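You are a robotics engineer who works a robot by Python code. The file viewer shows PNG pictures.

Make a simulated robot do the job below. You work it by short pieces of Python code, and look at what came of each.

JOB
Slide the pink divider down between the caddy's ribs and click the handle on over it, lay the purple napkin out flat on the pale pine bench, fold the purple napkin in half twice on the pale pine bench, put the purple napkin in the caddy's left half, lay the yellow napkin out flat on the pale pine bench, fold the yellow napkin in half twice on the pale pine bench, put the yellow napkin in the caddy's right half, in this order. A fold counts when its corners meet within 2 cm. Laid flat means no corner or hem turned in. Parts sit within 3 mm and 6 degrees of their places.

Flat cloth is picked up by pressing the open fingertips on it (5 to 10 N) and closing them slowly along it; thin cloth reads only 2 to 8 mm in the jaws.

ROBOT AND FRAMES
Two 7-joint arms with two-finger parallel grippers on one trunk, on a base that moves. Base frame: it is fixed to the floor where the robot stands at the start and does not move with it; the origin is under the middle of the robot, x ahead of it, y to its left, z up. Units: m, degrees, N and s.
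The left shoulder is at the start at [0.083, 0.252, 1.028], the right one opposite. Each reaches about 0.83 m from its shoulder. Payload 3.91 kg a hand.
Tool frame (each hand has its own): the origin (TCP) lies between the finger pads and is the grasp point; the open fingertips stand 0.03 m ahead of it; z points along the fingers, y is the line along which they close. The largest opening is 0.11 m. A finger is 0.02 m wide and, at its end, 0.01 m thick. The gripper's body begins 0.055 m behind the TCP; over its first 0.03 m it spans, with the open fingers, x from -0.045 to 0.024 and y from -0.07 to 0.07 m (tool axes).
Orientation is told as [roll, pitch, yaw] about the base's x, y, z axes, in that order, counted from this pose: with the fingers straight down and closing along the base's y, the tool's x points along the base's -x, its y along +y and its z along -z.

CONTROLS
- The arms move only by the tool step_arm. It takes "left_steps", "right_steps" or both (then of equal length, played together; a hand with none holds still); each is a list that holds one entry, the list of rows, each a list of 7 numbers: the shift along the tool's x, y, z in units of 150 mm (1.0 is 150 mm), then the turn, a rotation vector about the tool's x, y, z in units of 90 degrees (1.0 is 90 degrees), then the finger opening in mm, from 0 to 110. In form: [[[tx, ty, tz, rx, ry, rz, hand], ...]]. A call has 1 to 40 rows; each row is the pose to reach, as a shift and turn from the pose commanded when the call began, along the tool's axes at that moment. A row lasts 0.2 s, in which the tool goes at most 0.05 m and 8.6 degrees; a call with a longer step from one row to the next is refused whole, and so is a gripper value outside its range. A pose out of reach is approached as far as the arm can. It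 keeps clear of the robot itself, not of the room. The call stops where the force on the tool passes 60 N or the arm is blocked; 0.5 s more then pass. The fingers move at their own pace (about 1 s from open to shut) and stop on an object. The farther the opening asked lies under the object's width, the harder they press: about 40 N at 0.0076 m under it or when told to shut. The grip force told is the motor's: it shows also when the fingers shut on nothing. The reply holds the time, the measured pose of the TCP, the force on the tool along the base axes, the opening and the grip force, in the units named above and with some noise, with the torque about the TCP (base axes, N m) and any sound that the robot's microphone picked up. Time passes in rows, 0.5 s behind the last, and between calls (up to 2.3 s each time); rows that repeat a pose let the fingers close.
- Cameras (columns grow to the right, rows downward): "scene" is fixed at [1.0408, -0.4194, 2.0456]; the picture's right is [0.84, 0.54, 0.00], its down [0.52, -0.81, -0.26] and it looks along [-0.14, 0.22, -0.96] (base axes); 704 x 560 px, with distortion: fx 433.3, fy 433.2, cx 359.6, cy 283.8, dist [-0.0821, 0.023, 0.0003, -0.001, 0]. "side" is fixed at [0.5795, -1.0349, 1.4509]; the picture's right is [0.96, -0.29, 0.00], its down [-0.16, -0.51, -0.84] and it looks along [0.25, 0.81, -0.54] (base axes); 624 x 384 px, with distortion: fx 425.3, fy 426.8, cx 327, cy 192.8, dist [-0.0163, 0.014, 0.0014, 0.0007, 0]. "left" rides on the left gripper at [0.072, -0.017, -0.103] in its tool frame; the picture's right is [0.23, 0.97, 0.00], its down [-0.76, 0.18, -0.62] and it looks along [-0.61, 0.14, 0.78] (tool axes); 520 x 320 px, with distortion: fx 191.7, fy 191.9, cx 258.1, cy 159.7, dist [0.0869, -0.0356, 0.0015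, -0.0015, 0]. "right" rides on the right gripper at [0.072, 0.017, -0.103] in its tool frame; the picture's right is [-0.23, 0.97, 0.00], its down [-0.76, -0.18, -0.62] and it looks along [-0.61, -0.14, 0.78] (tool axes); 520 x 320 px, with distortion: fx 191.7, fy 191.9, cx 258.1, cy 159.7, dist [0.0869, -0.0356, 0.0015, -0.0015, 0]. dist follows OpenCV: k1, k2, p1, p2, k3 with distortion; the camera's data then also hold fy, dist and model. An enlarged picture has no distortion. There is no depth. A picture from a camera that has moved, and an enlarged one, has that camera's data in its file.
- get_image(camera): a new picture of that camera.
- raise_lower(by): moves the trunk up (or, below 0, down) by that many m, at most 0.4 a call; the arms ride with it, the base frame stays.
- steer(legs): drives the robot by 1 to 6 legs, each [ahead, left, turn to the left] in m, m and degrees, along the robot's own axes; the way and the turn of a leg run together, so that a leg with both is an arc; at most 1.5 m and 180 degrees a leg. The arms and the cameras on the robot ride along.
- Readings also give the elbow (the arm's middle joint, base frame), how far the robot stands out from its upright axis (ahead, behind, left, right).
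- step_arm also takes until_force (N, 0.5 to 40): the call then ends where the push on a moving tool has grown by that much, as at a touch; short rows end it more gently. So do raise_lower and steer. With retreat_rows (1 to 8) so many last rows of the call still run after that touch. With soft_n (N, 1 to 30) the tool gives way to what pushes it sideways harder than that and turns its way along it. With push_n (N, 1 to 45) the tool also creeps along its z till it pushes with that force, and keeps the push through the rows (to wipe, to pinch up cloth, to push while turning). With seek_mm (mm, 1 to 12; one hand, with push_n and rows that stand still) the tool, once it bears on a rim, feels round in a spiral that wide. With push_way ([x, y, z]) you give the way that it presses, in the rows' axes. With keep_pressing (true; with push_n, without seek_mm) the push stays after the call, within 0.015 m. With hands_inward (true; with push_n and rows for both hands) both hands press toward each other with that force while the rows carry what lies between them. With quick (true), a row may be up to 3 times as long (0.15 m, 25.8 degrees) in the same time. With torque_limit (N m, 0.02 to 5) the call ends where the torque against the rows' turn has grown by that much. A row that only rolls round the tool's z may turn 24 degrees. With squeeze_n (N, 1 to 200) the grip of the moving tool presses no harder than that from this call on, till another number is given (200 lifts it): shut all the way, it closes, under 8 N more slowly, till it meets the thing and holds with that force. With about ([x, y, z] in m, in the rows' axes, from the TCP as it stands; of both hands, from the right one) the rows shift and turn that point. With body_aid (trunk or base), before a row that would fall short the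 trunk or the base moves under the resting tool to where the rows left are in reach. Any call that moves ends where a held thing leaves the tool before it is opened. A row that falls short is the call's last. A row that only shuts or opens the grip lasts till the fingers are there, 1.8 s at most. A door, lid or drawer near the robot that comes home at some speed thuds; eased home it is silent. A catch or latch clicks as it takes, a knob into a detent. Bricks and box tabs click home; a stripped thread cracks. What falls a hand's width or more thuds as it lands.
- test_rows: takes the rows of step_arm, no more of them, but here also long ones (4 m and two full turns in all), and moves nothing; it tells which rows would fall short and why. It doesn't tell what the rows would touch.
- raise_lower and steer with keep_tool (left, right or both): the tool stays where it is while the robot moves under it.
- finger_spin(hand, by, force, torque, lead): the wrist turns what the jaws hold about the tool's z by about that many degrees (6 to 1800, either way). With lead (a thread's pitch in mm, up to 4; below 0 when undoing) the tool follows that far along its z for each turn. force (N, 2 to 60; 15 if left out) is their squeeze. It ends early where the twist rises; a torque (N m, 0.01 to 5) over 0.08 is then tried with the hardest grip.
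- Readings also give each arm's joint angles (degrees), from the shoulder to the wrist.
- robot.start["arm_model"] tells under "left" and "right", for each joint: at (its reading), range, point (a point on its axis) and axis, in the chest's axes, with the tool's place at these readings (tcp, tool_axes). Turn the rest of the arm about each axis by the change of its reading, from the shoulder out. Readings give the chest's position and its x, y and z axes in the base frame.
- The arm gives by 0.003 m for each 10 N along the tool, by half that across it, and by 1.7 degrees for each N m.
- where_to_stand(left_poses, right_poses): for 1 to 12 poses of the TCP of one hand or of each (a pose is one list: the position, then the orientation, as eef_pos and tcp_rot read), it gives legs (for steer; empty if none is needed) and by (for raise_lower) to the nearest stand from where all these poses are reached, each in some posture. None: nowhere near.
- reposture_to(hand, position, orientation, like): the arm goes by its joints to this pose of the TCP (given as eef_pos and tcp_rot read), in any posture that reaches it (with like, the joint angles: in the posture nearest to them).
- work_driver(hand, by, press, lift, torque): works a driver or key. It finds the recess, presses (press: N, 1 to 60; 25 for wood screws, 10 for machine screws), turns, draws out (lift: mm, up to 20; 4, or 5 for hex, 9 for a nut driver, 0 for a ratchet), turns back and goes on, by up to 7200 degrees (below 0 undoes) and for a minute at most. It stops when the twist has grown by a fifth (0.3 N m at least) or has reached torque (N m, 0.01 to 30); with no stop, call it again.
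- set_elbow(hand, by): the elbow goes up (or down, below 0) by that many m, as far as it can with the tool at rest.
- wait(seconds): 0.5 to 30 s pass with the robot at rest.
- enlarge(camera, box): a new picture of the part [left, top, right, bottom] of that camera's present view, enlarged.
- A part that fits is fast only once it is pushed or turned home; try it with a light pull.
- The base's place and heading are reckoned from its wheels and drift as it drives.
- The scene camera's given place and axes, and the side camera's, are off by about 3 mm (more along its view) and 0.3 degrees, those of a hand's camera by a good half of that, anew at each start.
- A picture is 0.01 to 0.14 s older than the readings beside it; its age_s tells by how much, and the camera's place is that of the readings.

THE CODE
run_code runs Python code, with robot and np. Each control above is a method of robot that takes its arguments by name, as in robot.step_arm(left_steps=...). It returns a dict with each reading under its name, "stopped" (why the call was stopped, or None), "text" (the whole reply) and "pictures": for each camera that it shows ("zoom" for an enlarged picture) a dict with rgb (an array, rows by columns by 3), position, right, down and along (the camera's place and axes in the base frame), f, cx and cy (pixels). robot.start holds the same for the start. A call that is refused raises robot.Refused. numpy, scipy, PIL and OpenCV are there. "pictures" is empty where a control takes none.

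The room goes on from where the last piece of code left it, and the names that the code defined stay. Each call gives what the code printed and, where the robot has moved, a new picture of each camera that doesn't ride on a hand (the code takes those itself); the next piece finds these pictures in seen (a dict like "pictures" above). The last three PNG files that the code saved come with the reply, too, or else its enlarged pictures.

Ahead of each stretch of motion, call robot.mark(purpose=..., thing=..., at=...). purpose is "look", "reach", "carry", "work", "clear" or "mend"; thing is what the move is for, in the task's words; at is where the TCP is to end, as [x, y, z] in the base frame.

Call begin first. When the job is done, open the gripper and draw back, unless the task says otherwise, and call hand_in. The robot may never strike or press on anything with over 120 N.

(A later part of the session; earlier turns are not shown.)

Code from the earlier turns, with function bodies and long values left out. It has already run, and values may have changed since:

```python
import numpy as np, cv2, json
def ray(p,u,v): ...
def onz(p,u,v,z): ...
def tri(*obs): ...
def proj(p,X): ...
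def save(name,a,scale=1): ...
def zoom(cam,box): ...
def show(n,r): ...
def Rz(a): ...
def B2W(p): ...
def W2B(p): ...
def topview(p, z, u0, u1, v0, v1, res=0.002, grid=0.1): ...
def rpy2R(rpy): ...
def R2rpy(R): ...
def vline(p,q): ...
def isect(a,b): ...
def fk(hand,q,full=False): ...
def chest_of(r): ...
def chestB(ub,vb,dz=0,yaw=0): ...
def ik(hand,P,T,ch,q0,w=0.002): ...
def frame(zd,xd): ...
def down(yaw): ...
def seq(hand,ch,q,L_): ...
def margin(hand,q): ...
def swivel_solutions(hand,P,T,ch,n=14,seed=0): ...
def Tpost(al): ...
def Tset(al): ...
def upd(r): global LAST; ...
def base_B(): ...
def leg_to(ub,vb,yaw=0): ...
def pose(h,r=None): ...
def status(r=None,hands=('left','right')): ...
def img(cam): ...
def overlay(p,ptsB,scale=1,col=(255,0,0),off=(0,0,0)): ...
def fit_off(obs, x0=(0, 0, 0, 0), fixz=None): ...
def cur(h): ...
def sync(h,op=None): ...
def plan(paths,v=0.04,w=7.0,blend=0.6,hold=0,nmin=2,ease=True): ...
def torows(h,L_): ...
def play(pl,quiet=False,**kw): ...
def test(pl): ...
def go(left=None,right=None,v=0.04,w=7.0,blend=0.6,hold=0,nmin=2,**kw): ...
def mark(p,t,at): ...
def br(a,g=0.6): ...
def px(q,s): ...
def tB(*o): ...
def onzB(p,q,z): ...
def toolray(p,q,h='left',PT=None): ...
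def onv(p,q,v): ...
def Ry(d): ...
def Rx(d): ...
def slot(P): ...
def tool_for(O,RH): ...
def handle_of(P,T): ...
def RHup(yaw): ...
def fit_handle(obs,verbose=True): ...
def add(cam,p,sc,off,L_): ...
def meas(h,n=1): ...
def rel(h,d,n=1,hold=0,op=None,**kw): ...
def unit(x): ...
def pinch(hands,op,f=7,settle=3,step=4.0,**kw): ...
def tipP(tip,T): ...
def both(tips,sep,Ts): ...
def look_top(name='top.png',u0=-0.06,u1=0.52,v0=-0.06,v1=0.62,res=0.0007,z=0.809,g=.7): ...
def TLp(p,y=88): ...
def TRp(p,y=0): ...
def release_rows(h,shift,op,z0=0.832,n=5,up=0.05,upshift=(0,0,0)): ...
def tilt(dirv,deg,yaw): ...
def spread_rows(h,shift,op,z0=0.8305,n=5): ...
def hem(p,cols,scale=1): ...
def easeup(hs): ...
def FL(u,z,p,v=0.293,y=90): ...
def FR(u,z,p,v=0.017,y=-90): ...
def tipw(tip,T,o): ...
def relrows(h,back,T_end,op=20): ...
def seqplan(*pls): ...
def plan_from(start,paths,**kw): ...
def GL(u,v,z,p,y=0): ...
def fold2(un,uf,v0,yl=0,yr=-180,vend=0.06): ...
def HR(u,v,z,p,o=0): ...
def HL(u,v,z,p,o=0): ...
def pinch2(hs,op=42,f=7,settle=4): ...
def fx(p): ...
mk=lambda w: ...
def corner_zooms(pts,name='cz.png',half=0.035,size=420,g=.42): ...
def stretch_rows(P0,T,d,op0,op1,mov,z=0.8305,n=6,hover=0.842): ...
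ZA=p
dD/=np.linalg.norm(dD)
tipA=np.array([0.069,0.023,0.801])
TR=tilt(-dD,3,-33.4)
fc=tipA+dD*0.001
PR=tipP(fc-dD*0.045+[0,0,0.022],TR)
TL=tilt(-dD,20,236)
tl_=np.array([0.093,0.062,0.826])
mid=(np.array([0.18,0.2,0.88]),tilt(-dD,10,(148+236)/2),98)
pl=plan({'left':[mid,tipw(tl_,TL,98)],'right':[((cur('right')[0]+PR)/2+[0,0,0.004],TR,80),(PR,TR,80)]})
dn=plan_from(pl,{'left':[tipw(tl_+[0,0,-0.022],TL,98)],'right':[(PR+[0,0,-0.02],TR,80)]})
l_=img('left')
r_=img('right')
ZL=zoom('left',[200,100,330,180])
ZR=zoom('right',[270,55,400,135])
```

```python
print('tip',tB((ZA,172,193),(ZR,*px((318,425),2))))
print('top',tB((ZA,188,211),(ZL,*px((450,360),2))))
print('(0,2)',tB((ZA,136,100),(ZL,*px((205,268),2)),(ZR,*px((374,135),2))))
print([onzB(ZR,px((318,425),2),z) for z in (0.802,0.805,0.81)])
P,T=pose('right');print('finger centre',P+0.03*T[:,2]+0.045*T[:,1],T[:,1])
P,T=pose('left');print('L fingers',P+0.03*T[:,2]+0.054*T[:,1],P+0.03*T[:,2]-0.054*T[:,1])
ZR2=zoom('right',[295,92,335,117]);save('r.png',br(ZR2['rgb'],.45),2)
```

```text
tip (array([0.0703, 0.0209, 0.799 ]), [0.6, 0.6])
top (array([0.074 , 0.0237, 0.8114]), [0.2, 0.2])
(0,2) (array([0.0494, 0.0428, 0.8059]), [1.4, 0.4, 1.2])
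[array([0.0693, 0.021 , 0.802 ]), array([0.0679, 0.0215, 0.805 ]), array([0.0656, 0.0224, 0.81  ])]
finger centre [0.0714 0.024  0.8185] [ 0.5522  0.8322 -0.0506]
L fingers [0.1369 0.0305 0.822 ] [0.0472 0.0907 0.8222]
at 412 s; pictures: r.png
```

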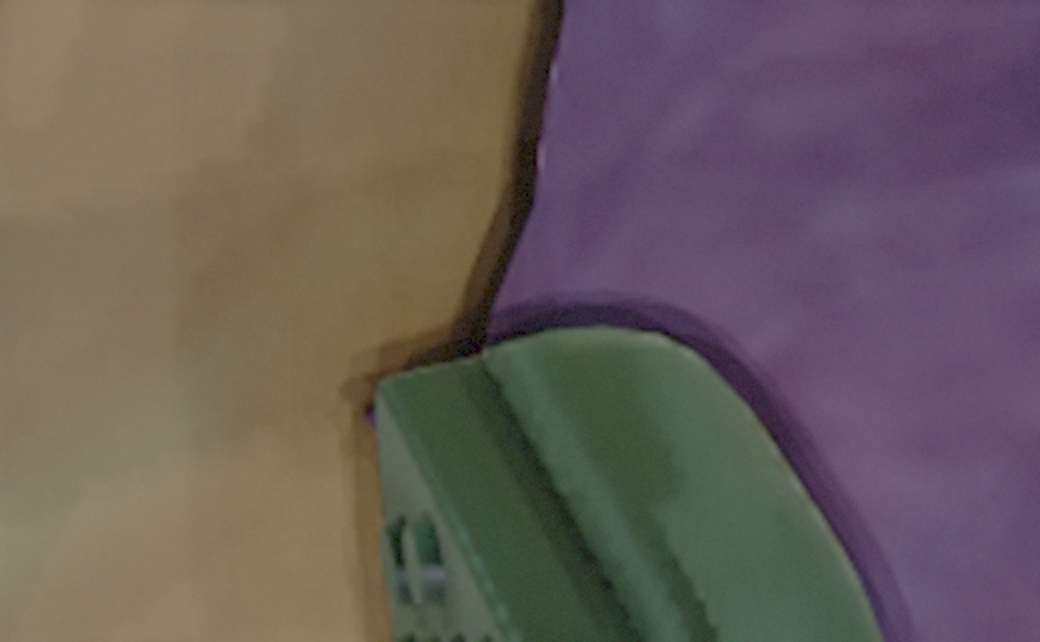

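```python
mark('mend','purple napkin corner',tipP([0.11,0.082,0.803],TL))
PRc=cur('right')[0]-dD*0.0022
PLc=cur('left')[0]
go(right=[(PRc+[0,0,-0.008],TR,80),(PRc+[0,0,-0.0145],TR,80)],left=[(PLc+[0,0,-0.006],TL,98),(PLc+[0,0,-0.012],TL,98)],v=0.008)
r=play({'right':[cur('right')]*5},push_n=2.5,keep_pressing=True)
def pw(h): return [float(x) for x in cur(h)[1].T@np.array([0,0,-1.])]
P0=cur('left')[0];dd=np.array([0.64,0.77,0])
rows=[(P0,TL,98)]*4+[(P0+dd*0.0028*i,TL,98) for i in range(1,11)]+[(P0+dd*0.028,TL,98)]
r=play({'left':rows},push_n=8,push_way=pw('left'))
status()
ZL=zoom('left',[200,90,330,170]);ZR=zoom('right',[270,55,400,135])
save('l.png',br(ZL['rgb'],.5),2);save('r.png',br(ZR['rgb'],.5),2)
```

```text
left [0.0975 0.0703 0.8384] [   0.1  -19.9 -124.2] F [-0.4 -1.2  0. ] M [-0.03  0.    0.  ] open 0.0974 grip 0.1 q [125.   6. -92. 100. -79.  71. 148.] elb [0.13 0.43 1.03]
right [ 0.0451 -0.0119  0.8382] [ -3.    0.  -33.6] F [-0.5 -0.2  0.2] M [0.02 0.02 0.03] open 0.0805 grip 0.1 q [127.  50. -92. 141. -87.  91. -55.] elb [ 0.03 -0.31  1.03]
stopped None base [-0.293  0.177 -0.163] chest [-0.226  0.174  1.036] t 413.0
["left joints allow a turn about the tool's z of: [170.0, -60.0]", "right joints allow a turn about the tool's z of: [220.0, -110.0]"]
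right [ 0.0457 -0.0125  0.8332] [ -2.9  -0.1 -33.7] F [-0.1 -0.8  1.2] M [ 0.07 -0.05 -0.02] open 0.0805 grip 0.0 q [126.  50. -92. 141. -88.  91. -55.] elb [ 0.03 -0.31  1.03]
stopped None base [-0.293  0.177 -0.163] chest [-0.226  0.175  1.036] t 414.2
["right joints allow a turn about the tool's z of: [220.0, -110.0]"]
left [0.1147 0.0907 0.8324] [   0.1  -20.2 -124.3] F [-0.8 -2.2  8.6] M [-0.02  0.11  0.03] open 0.0974 grip 0.1 q [124.  10. -92. 100. -79.  71. 144.] elb [0.12 0.45 1.02]
stopped None base [-0.293  0.178 -0.163] chest [-0.227  0.175  1.037] t 417.4
["left joints allow a turn about the tool's z of: [310.0, -30.0]"]
left [0.1147 0.0907 0.8324] [   0.1  -20.2 -124.3] F [-0.8 -2.2  8.6] M [-0.02  0.11  0.03] open 0.0974 grip 0.1 q [124.  10. -92. 100. -79.  71. 144.] elb [0.12 0.45 1.02]
right [ 0.0452 -0.0132  0.833 ] [ -2.9  -0.1 -33.7] F [ 0.6 -1.2  2.1] M [ 0.08 -0.04 -0.05] open 0.0805 grip 0.1 q [126.  50. -93. 141. -89.  91. -55.] elb [ 0.03 -0.31  1.03]
stopped None base [-0.293  0.178 -0.163] chest [-0.227  0.175  1.037] t 417.4
at 417 s; pictures: scene, side, l.png, r.png
```

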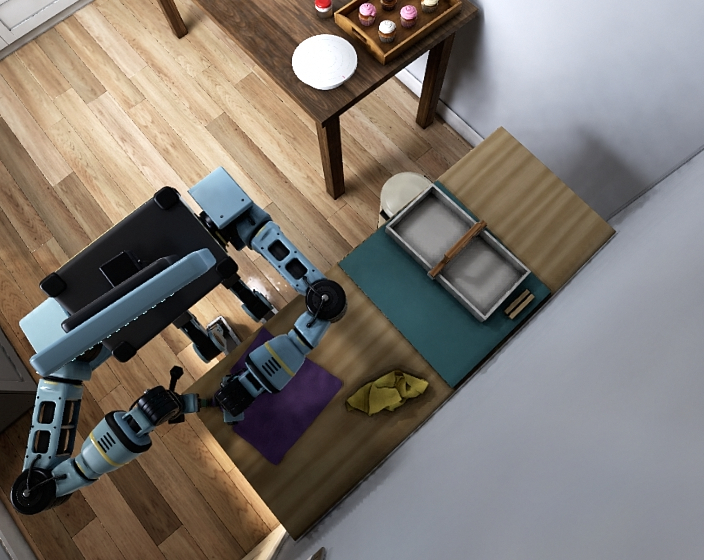

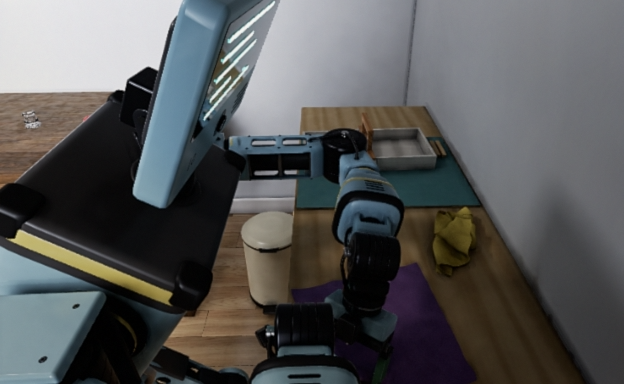

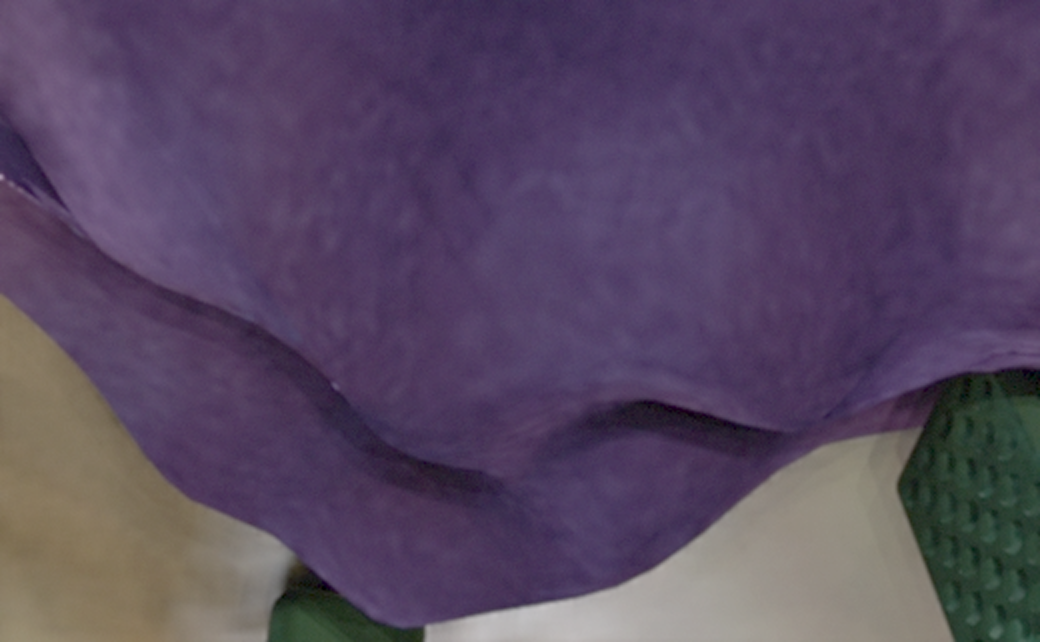

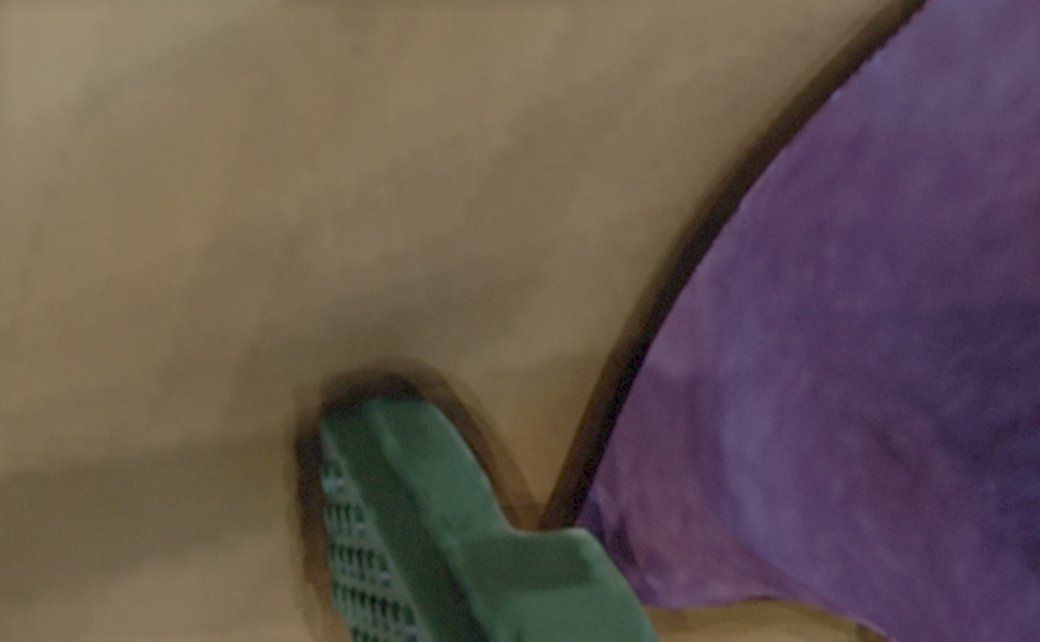

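```python
ZL=zoom('left',[190,100,350,200]);ZR=zoom('right',[300,70,430,150])
save('l.png',br(ZL['rgb'],.5),2);save('r.png',br(ZR['rgb'],.5),2)
l_=img('left');save('l2.png',br(l_['rgb'],.55),2)
```

```text
at 417 s; pictures: l.png, r.png, l2.png
```

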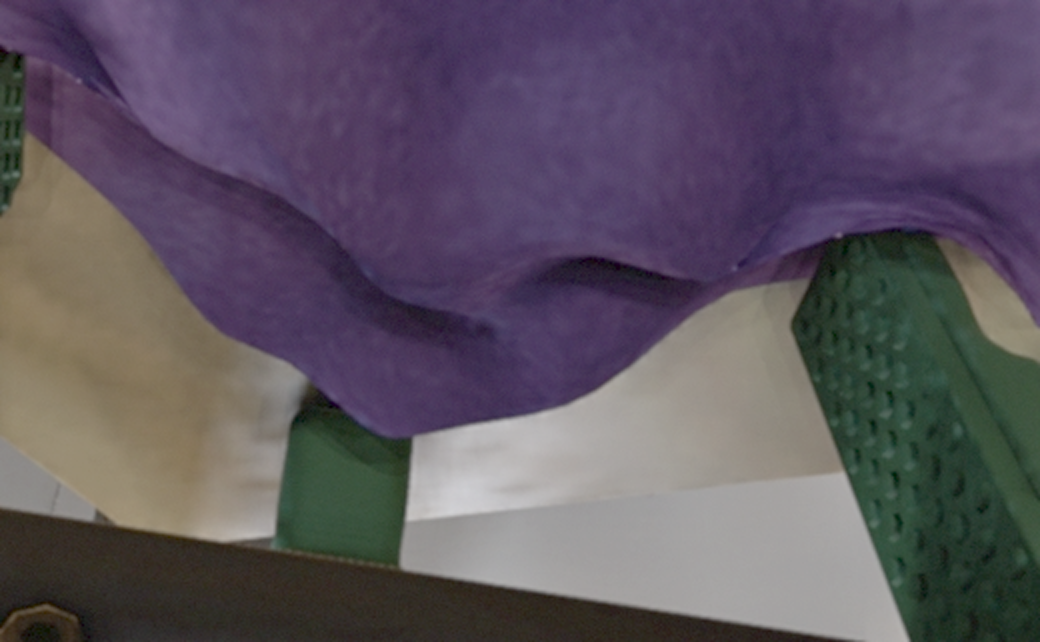

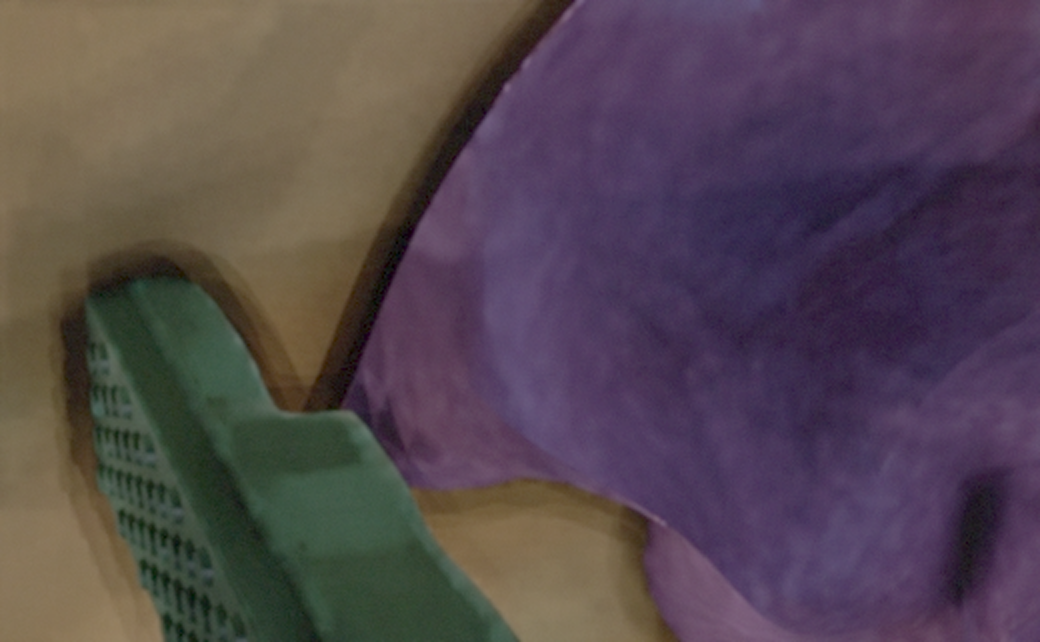

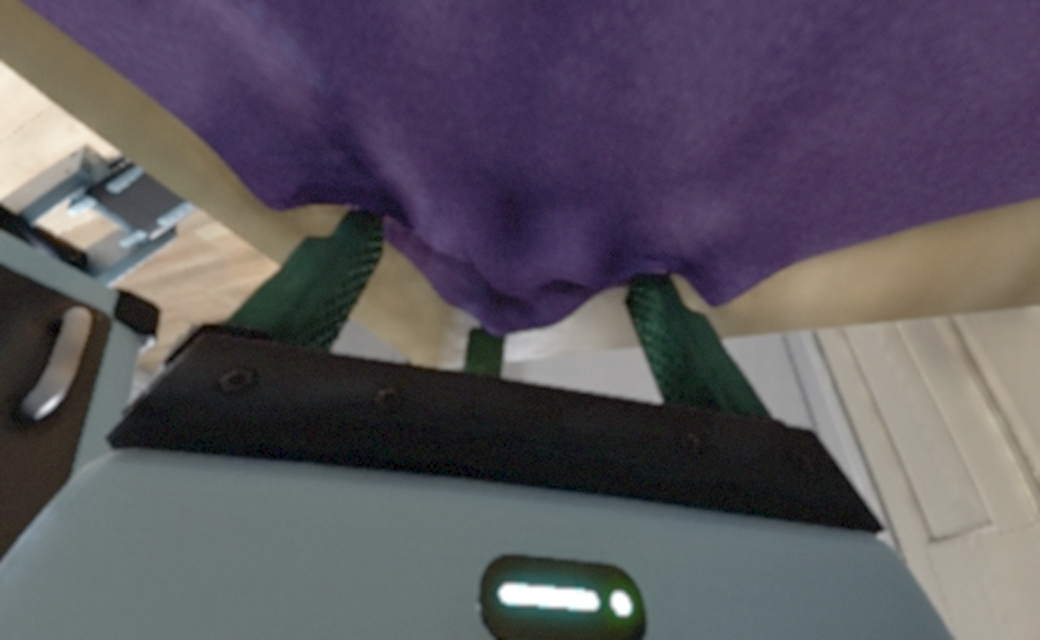

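```python
mark('mend','purple napkin corner',cur('right')[0]+[0,0,0.012])
P=cur('right')[0]
play({'right':[(P+[0,0,0.006],TR,80),(P+[0,0,0.012],TR,60),(P+[0,0,0.012],TR,44),(P+[0,0,0.012],TR,44)]})
ZL=zoom('left',[190,100,350,200]);ZR=zoom('right',[290,70,420,150])
save('l.png',br(ZL['rgb'],.5),2);save('r.png',br(ZR['rgb'],.5),2)
```

```text
right [ 0.0444 -0.0126  0.8427] [ -3.1  -0.1 -33.1] F [-0.2  0.6  0.9] M [-0.    0.01 -0.05] open 0.0443 grip 0.2 q [127.  50. -91. 141. -86.  92. -55.] elb [ 0.03 -0.31  1.04]
stopped None base [-0.293  0.177 -0.163] chest [-0.226  0.175  1.037] t 418.9
["right joints allow a turn about the tool's z of: [230.0, -110.0]"]
at 419 s; pictures: scene, side, l.png, r.png
```

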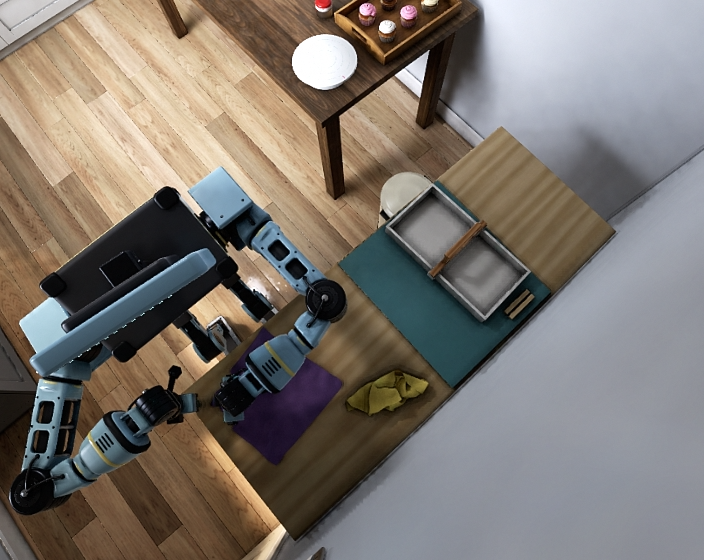

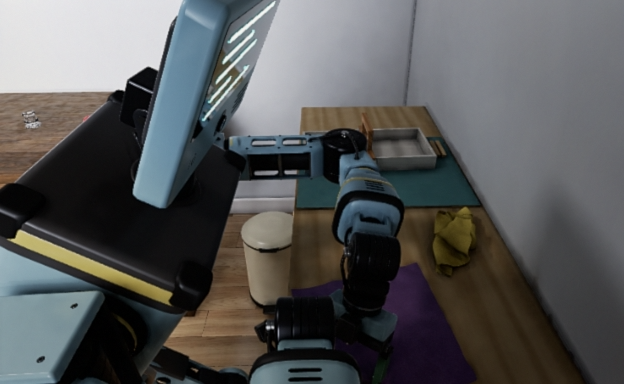

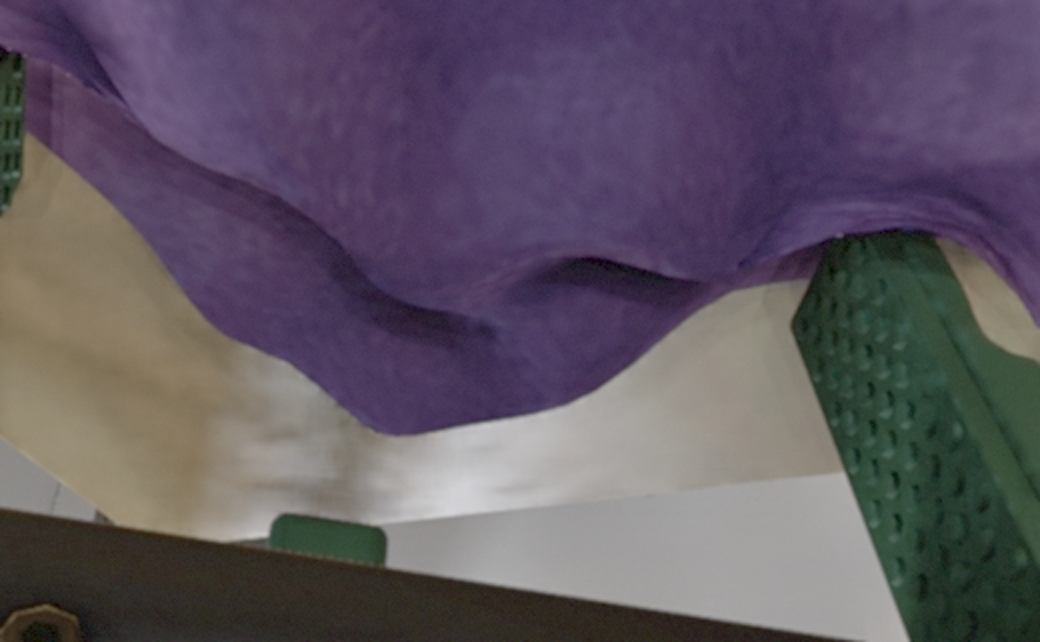

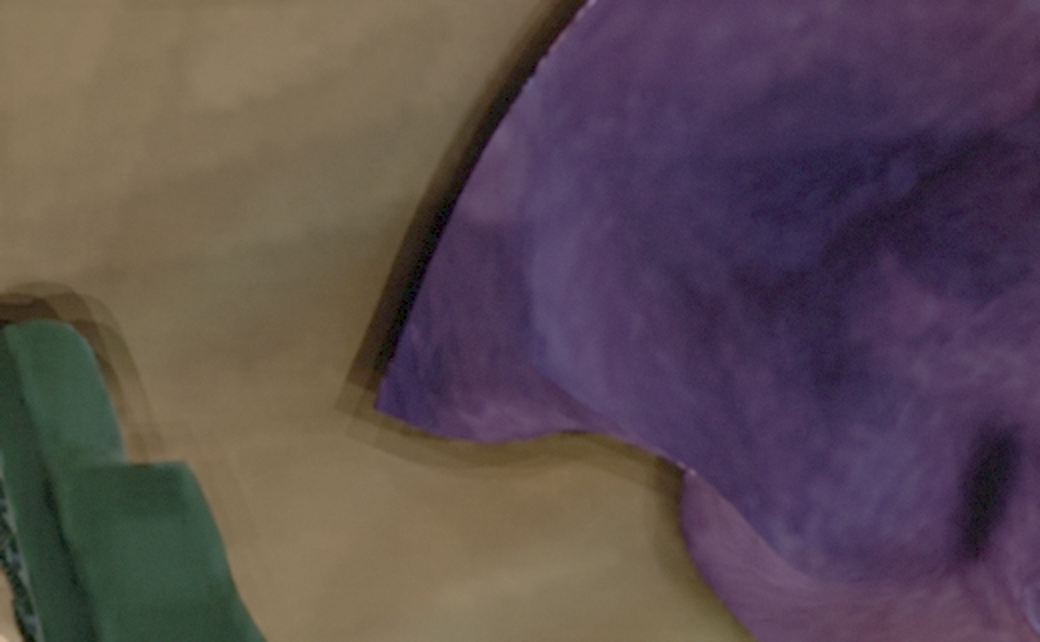

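```python
for nm,q in (('tip',(378,405)),('(1,0)',(500,442)),('ridge',(540,350)),('cross',(685,468)),('hem',(690,545)),('AB',(470,175)),('AB2',(590,0))):
    print(nm,[np.round(onzB(ZR,px(q,2),z)[:2],4) for z in (0.803,0.81,0.82)])
print(tB((ZR,*px((540,350),2)),(ZL,*px((395,436),2))))
save('rt.png',br(topview(img('right'),0.804,0.02,0.2,-0.02,0.14,0.0002,0.02),.55))
```

```text
tip [array([0.0854, 0.0298]), array([0.081 , 0.0306]), array([0.0747, 0.0317])]
(1,0) [array([0.0973, 0.036 ]), array([0.0923, 0.0365]), array([0.0851, 0.0372])]
ridge [array([0.091 , 0.0438]), array([0.0863, 0.0439]), array([0.0796, 0.044 ])]
cross [array([0.1126, 0.0473]), array([0.1068, 0.0473]), array([0.0986, 0.0472])]
hem [array([0.1216, 0.0435]), array([0.1154, 0.0436]), array([0.1065, 0.0438])]
AB [array([0.0714, 0.048 ]), array([0.0676, 0.0479]), array([0.0623, 0.0478])]
AB2 [array([0.0652, 0.0625]), array([0.0618, 0.0617]), array([0.0569, 0.0606])]
(array([0.0843, 0.0432, 0.8148]), [1.3, 1.3])
at 419 s; pictures: rt.png
```

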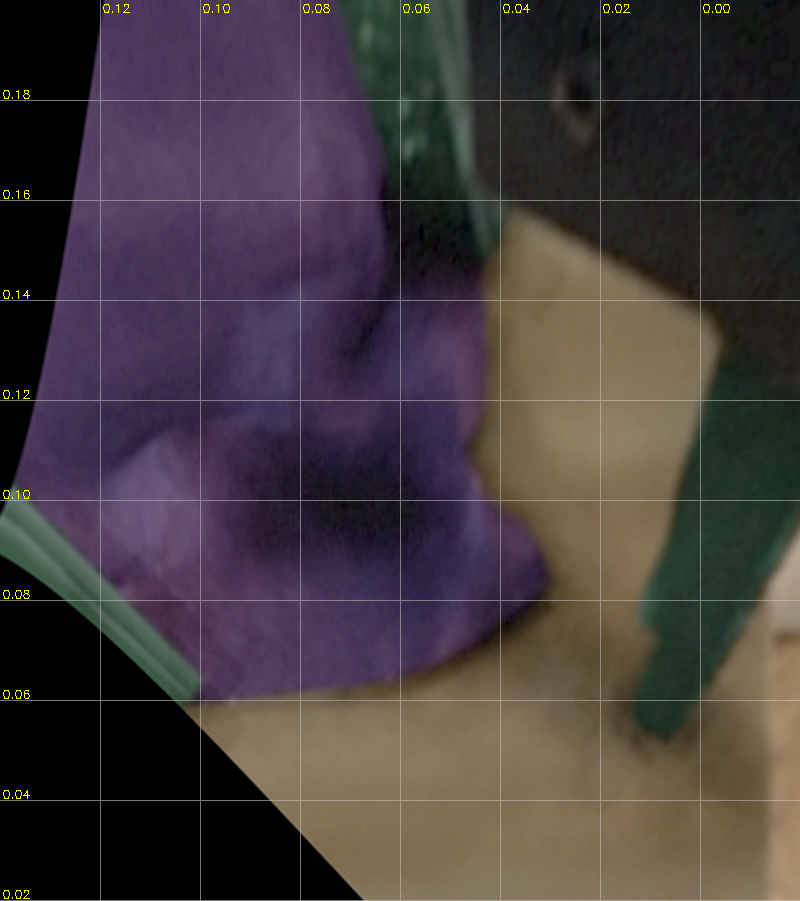

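```python
fc=np.array([0.0845,0.0315,0.8035])
def RP(c,dz=0,o=80): return (np.array(c)+[0,0,dz]-0.03*TR[:,2]-(o/2000+0.005)*TR[:,1],TR,o)
mark('mend','purple napkin corner',RP([0.066,0.023,0.801])[0])
go(right=[RP(fc-dD*0.008,0.012),RP(fc,0.008),RP(fc,0.003)],v=0.012,hold=1)
P0=cur('right')[0];dd=np.array([-0.018,-0.008,0])
rows=[(P0,TR,80)]*3+[(P0+dd*i/7,TR,80) for i in range(1,8)]+[(P0+dd,TR,80)]
r=play({'right':rows},push_n=5)
ZL=zoom('left',[190,100,350,200]);ZR=zoom('right',[290,70,420,150])
save('l.png',br(ZL['rgb'],.5),2);save('r.png',br(ZR['rgb'],.5),2)
```

```text
right [ 0.0605 -0.0036  0.8368] [ -3.1  -0.1 -33.1] F [-0.2  0.4  0.7] M [0.03 0.01 0.  ] open 0.0801 grip 0.2 q [126.  48. -92. 138. -88.  92. -57.] elb [ 0.04 -0.3   1.03]
stopped None base [-0.293  0.177 -0.163] chest [-0.226  0.175  1.037] t 420.2
["right joints allow a turn about the tool's z of: [230.0, -110.0]"]
right [ 0.0443 -0.0125  0.8334] [ -2.6  -0.2 -33.3] F [2.6 0.2 5.5] M [ 0.25 -0.19 -0.08] open 0.0806 grip 1.3 q [126.  50. -92. 142. -89.  91. -55.] elb [ 0.03 -0.31  1.03]
stopped None base [-0.293  0.177 -0.163] chest [-0.226  0.175  1.037] t 422.6
["right joints allow a turn about the tool's z of: [220.0, -110.0]"]
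at 423 s; pictures: scene, side, l.png, r.png
```

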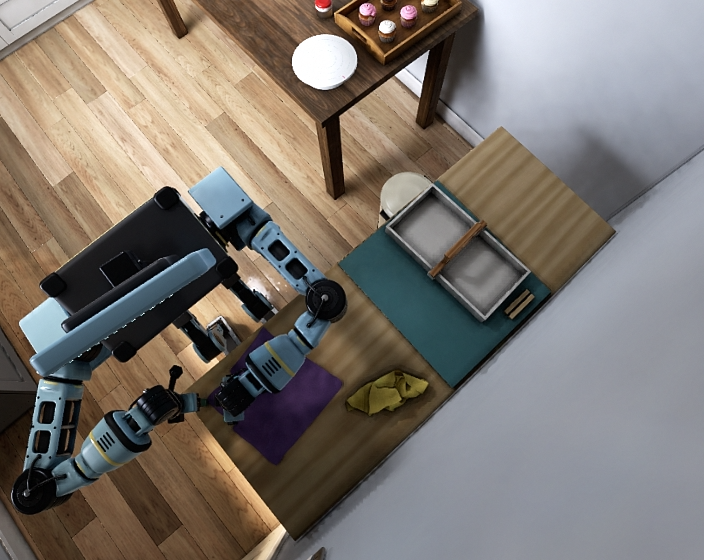

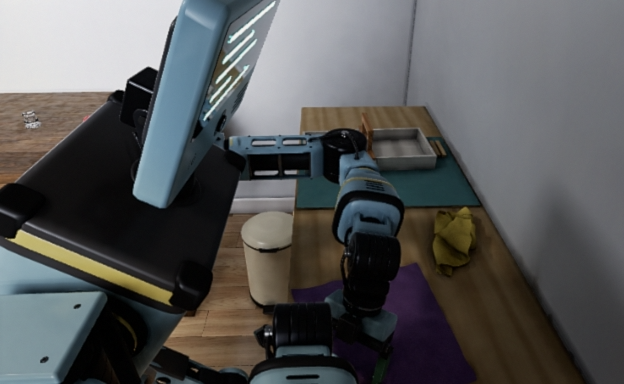

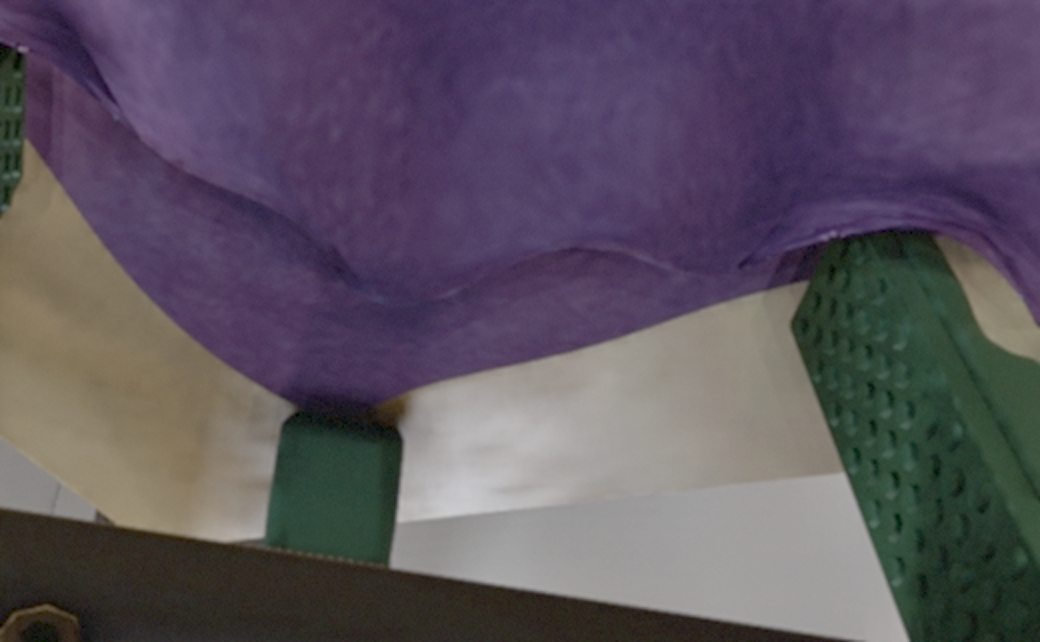

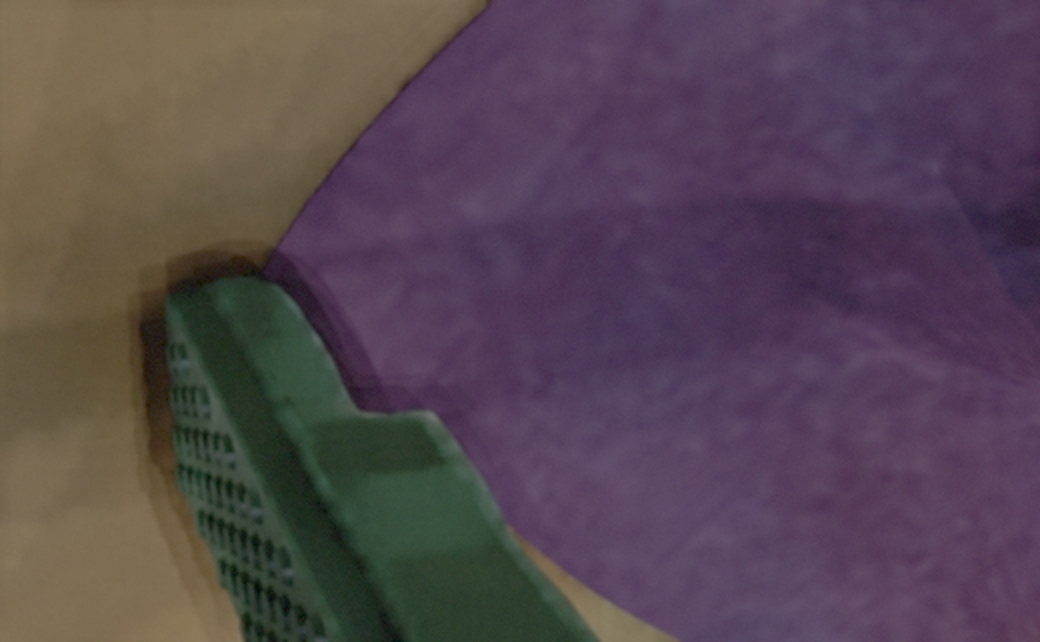

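```python
PL0=cur('left')[0];PR0=cur('right')[0]
mark('mend','purple napkin corner',PR0+[-0.005,-0.003,0])
n=8
L=[(PL0+np.array([-0.017,-0.021,0])*i/n,TL,98) for i in range(1,n+1)]
R=[(PR0+np.array([-0.004,-0.002,0])*i/n,TR,80-46*i/n) for i in range(1,n+1)]
L.append(L[-1]);R.append(R[-1])
test({'left':L,'right':R})
r=play({'left':L,'right':R},push_n=5)
l_=img('left');save('l.png',br(l_['rgb'],.55),2)
```

```text
9 rows: every row is in reach
left [0.0993 0.0713 0.8328] [   0.1  -19.7 -123.7] F [1.4 1.7 2.2] M [ 0.04  0.05 -0.04] open 0.0974 grip 0.2 q [125.   6. -92. 100. -80.  70. 148.] elb [0.12 0.43 1.02]
right [ 0.0398 -0.0151  0.8321] [ -3.6   0.1 -33.2] F [0.4 0.6 6.6] M [ 0.17 -0.1  -0.03] open 0.0341 grip 0.1 q [125.  50. -92. 142. -88.  92. -55.] elb [ 0.02 -0.31  1.03]
stopped None base [-0.293  0.177 -0.163] chest [-0.226  0.175  1.037] t 424.8
["left joints allow a turn about the tool's z of: [320.0, -60.0]", "right joints allow a turn about the tool's z of: [220.0, -110.0]"]
at 425 s; pictures: scene, side, l.png
```

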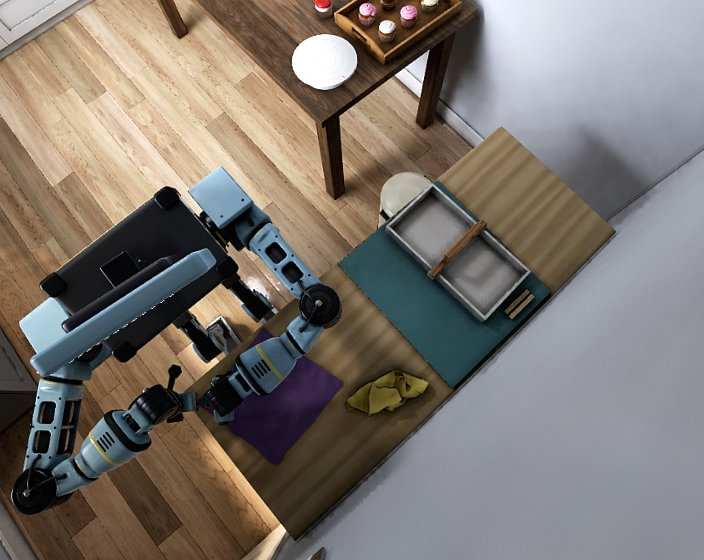

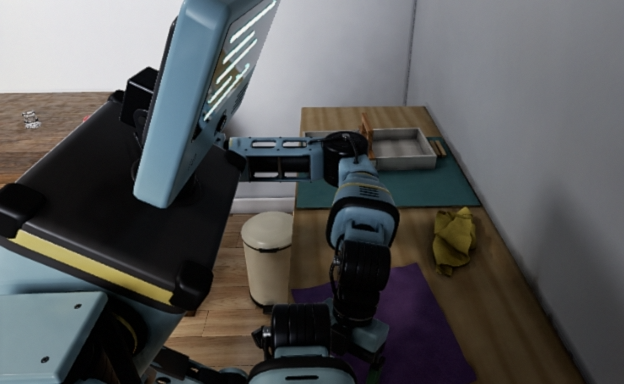

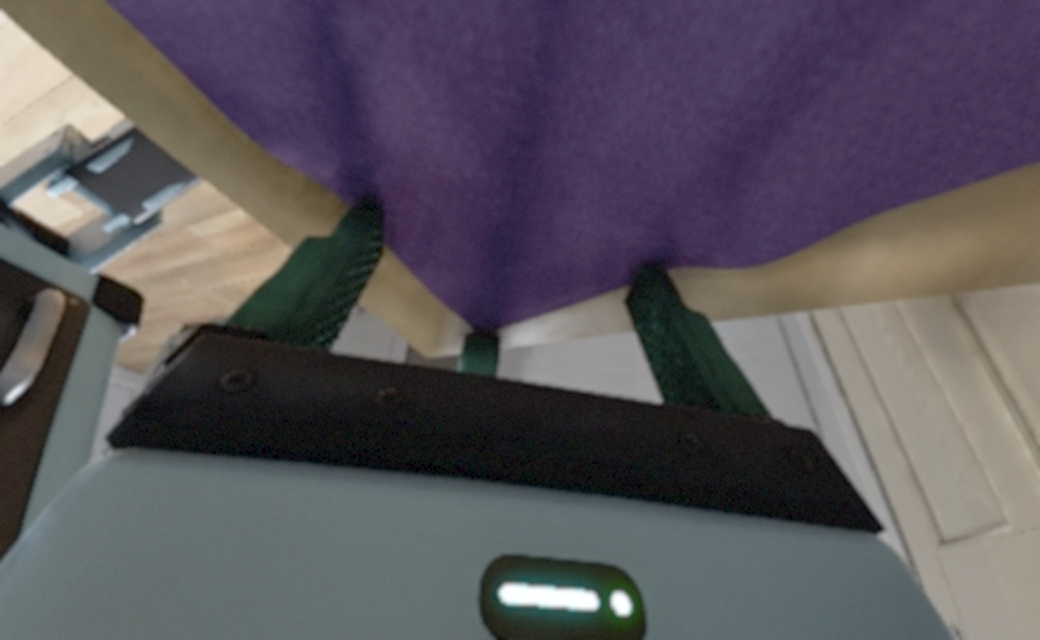

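```python
PL0=cur('left')[0];PR0=cur('right')[0]
hl=np.array([0.150,0.309,0.885]);hr=np.array([0.187,0.050,0.885])
mark('reach','purple napkin',hl)
up={'left':[(PL0+[0,0,0.006],TL,98),(PL0+[0,0,0.016],TL,98)],'right':[(PR0+[0,0,0.006],TR,34),(PR0+[0,0,0.016],TR,34)]}
p2=plan_from(up,{'left':[(PL0+[0.015,0.06,0.05],tilt(-dD,10,205),70),(hl,down(103),42)],'right':[(PR0+[0.02,0.0,0.045],down(-40),42),(hr,down(-77),42)]},w=8)
pl=seqplan(up,p2);test(pl)
r=play(pl)
p=look_top(name='top.png',u0=-0.04,u1=0.40,v0=-0.04,v1=0.42,res=0.0005)
l_=img('left');r_=img('right')
save('l.png',br(l_['rgb'],.55),2);save('r.png',br(r_['rgb'],.55),2)
```

```text
21 rows: every row is in reach
left [0.1502 0.309  0.884 ] [ -0.4   0.1 102.9] F [ 0.2 -0.3  1. ] M [-0.01 -0.    0.  ] open 0.0425 grip 0.0 q [128.  38. -85. 118. -84.  95.   4.] elb [0.07 0.61 1.04]
right [0.1869 0.05   0.8831] [ -0.3   0.2 -77.2] F [-0.2 -0.8 -0.4] M [-0.02 -0.01 -0.05] open 0.0421 grip 0.0 q [130.  34. -88. 110. -84.  93. -27.] elb [ 0.08 -0.24  1.06]
stopped None base [-0.293  0.177 -0.163] chest [-0.226  0.174  1.036] t 429.3
["left joints allow a turn about the tool's z of: [170.0, -170.0]", "right joints allow a turn about the tool's z of: [200.0, -140.0]"]
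at 429 s; pictures: scene, side, top.png, l.png, r.png
```

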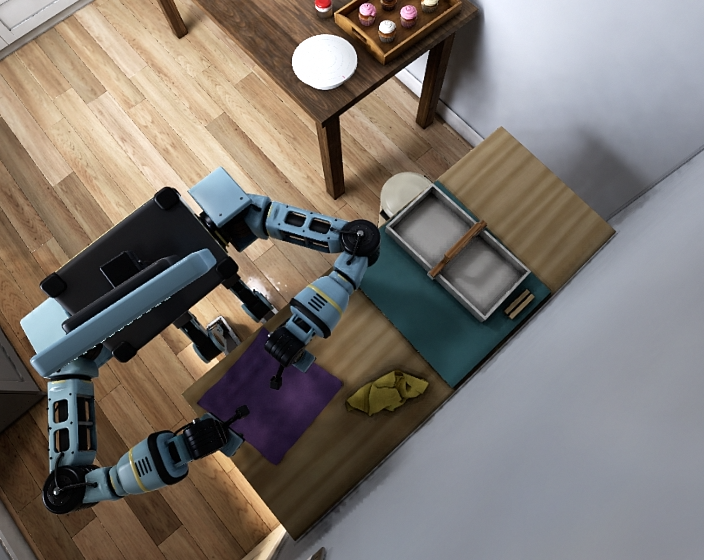

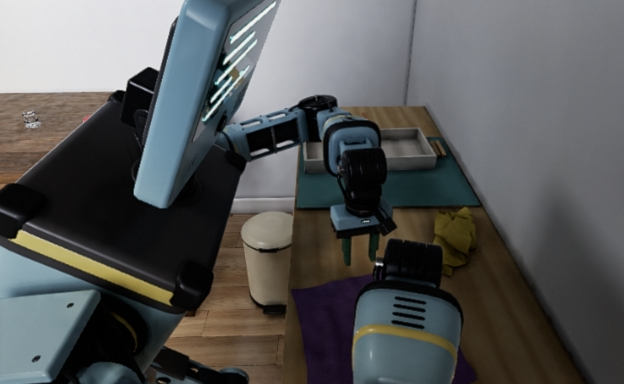

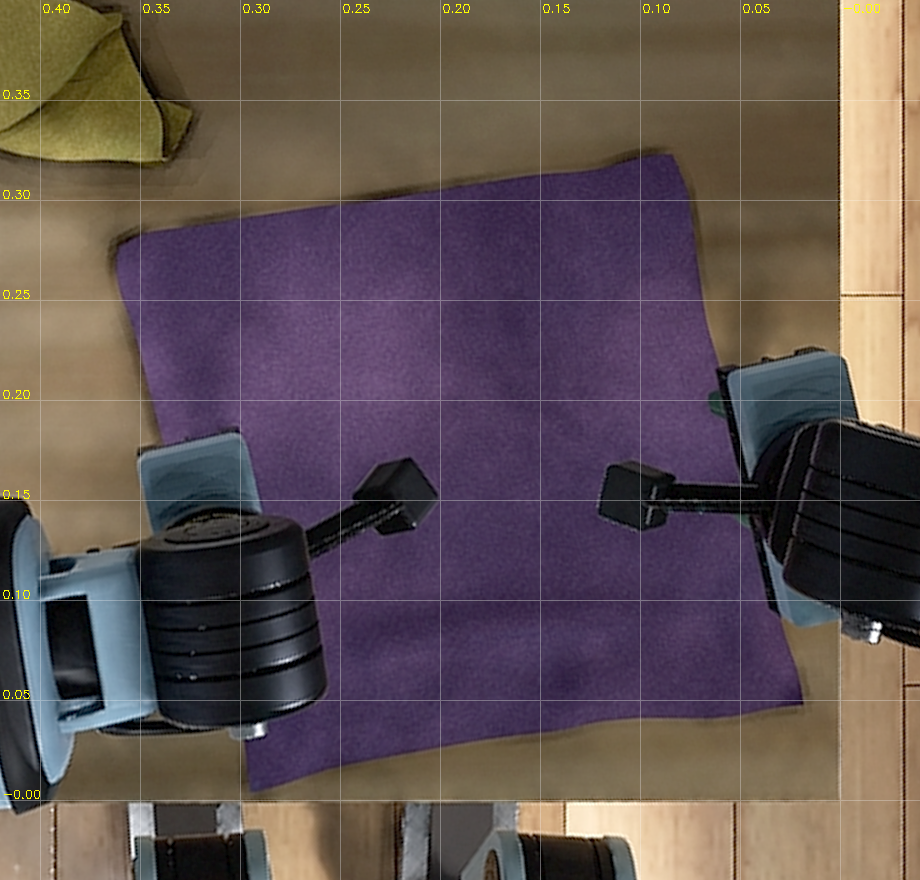

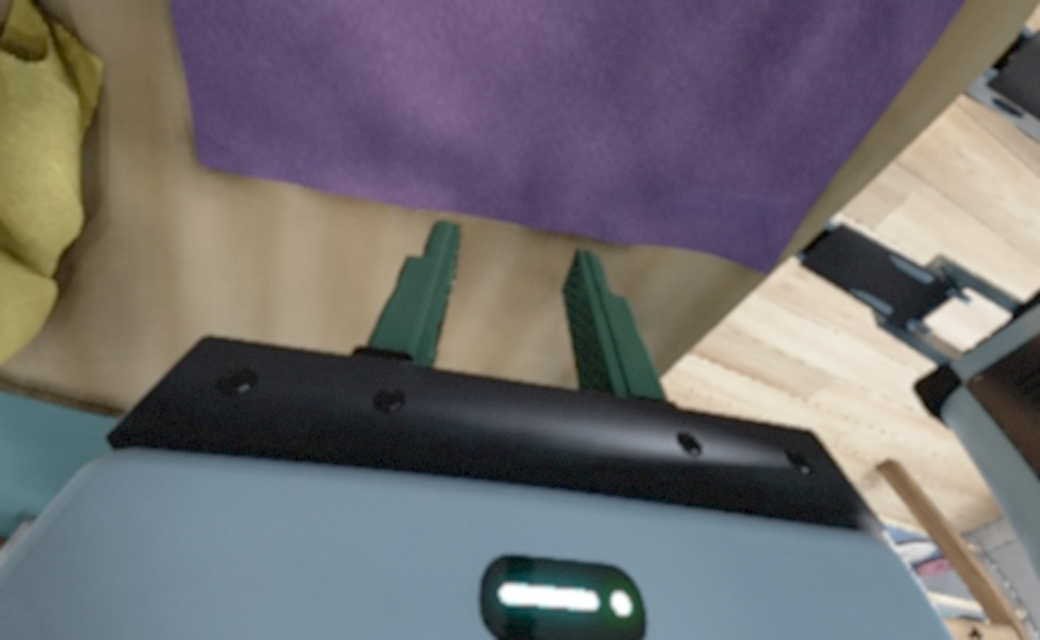

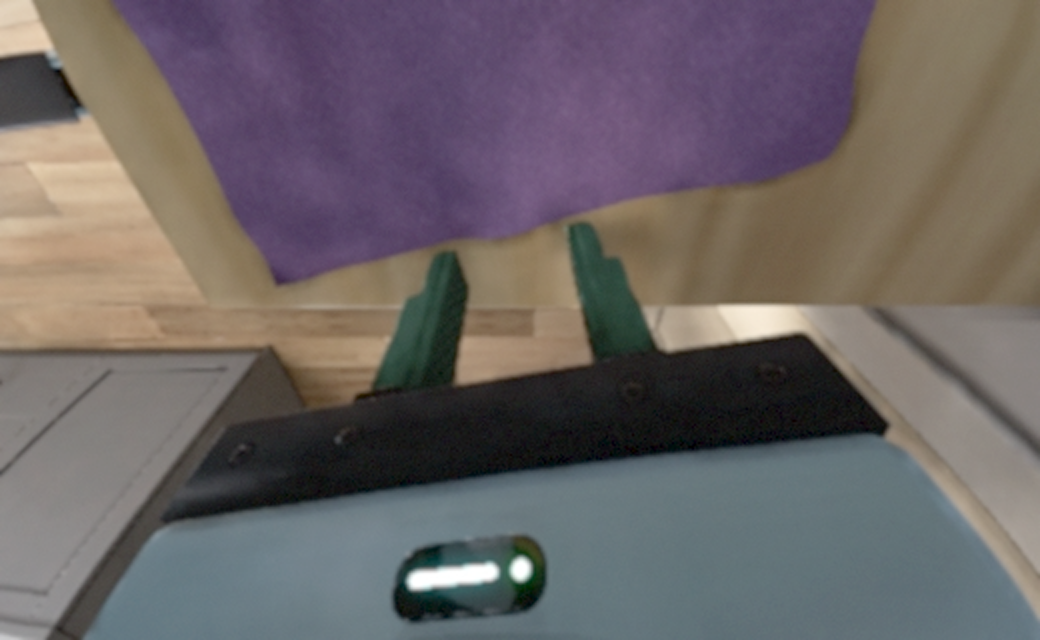

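```python
corner_zooms([(0.004,0.295),(0.277,0.361),(0.323,0.084),(0.048,0.019)],size=300)
ZD=zoom('right',[370,30,460,110]);ZC=zoom('left',[60,40,160,110])
save('c.png',np.hstack([br(ZC['rgb'],.5)[:320],br(ZD['rgb'],.5)[:320]]),1)
sD=proj(img('side'),[B2W([0.323,0.084,0.809]),B2W([0.277,0.361,0.809])]);print(sD)
ims=[br(zoom('side',[c[0]-30,c[1]-20,c[0]+30,min(384,c[1]+20)])['rgb'],.45) for c in sD];h=min(i.shape[0] for i in ims)
save('s.png',np.hstack([i[:h] for i in ims]),1)
```

```text
[[471.3316 372.6026]
 [413.1568 262.1373]]
at 429 s; pictures: cz.png, c.png, s.png
```

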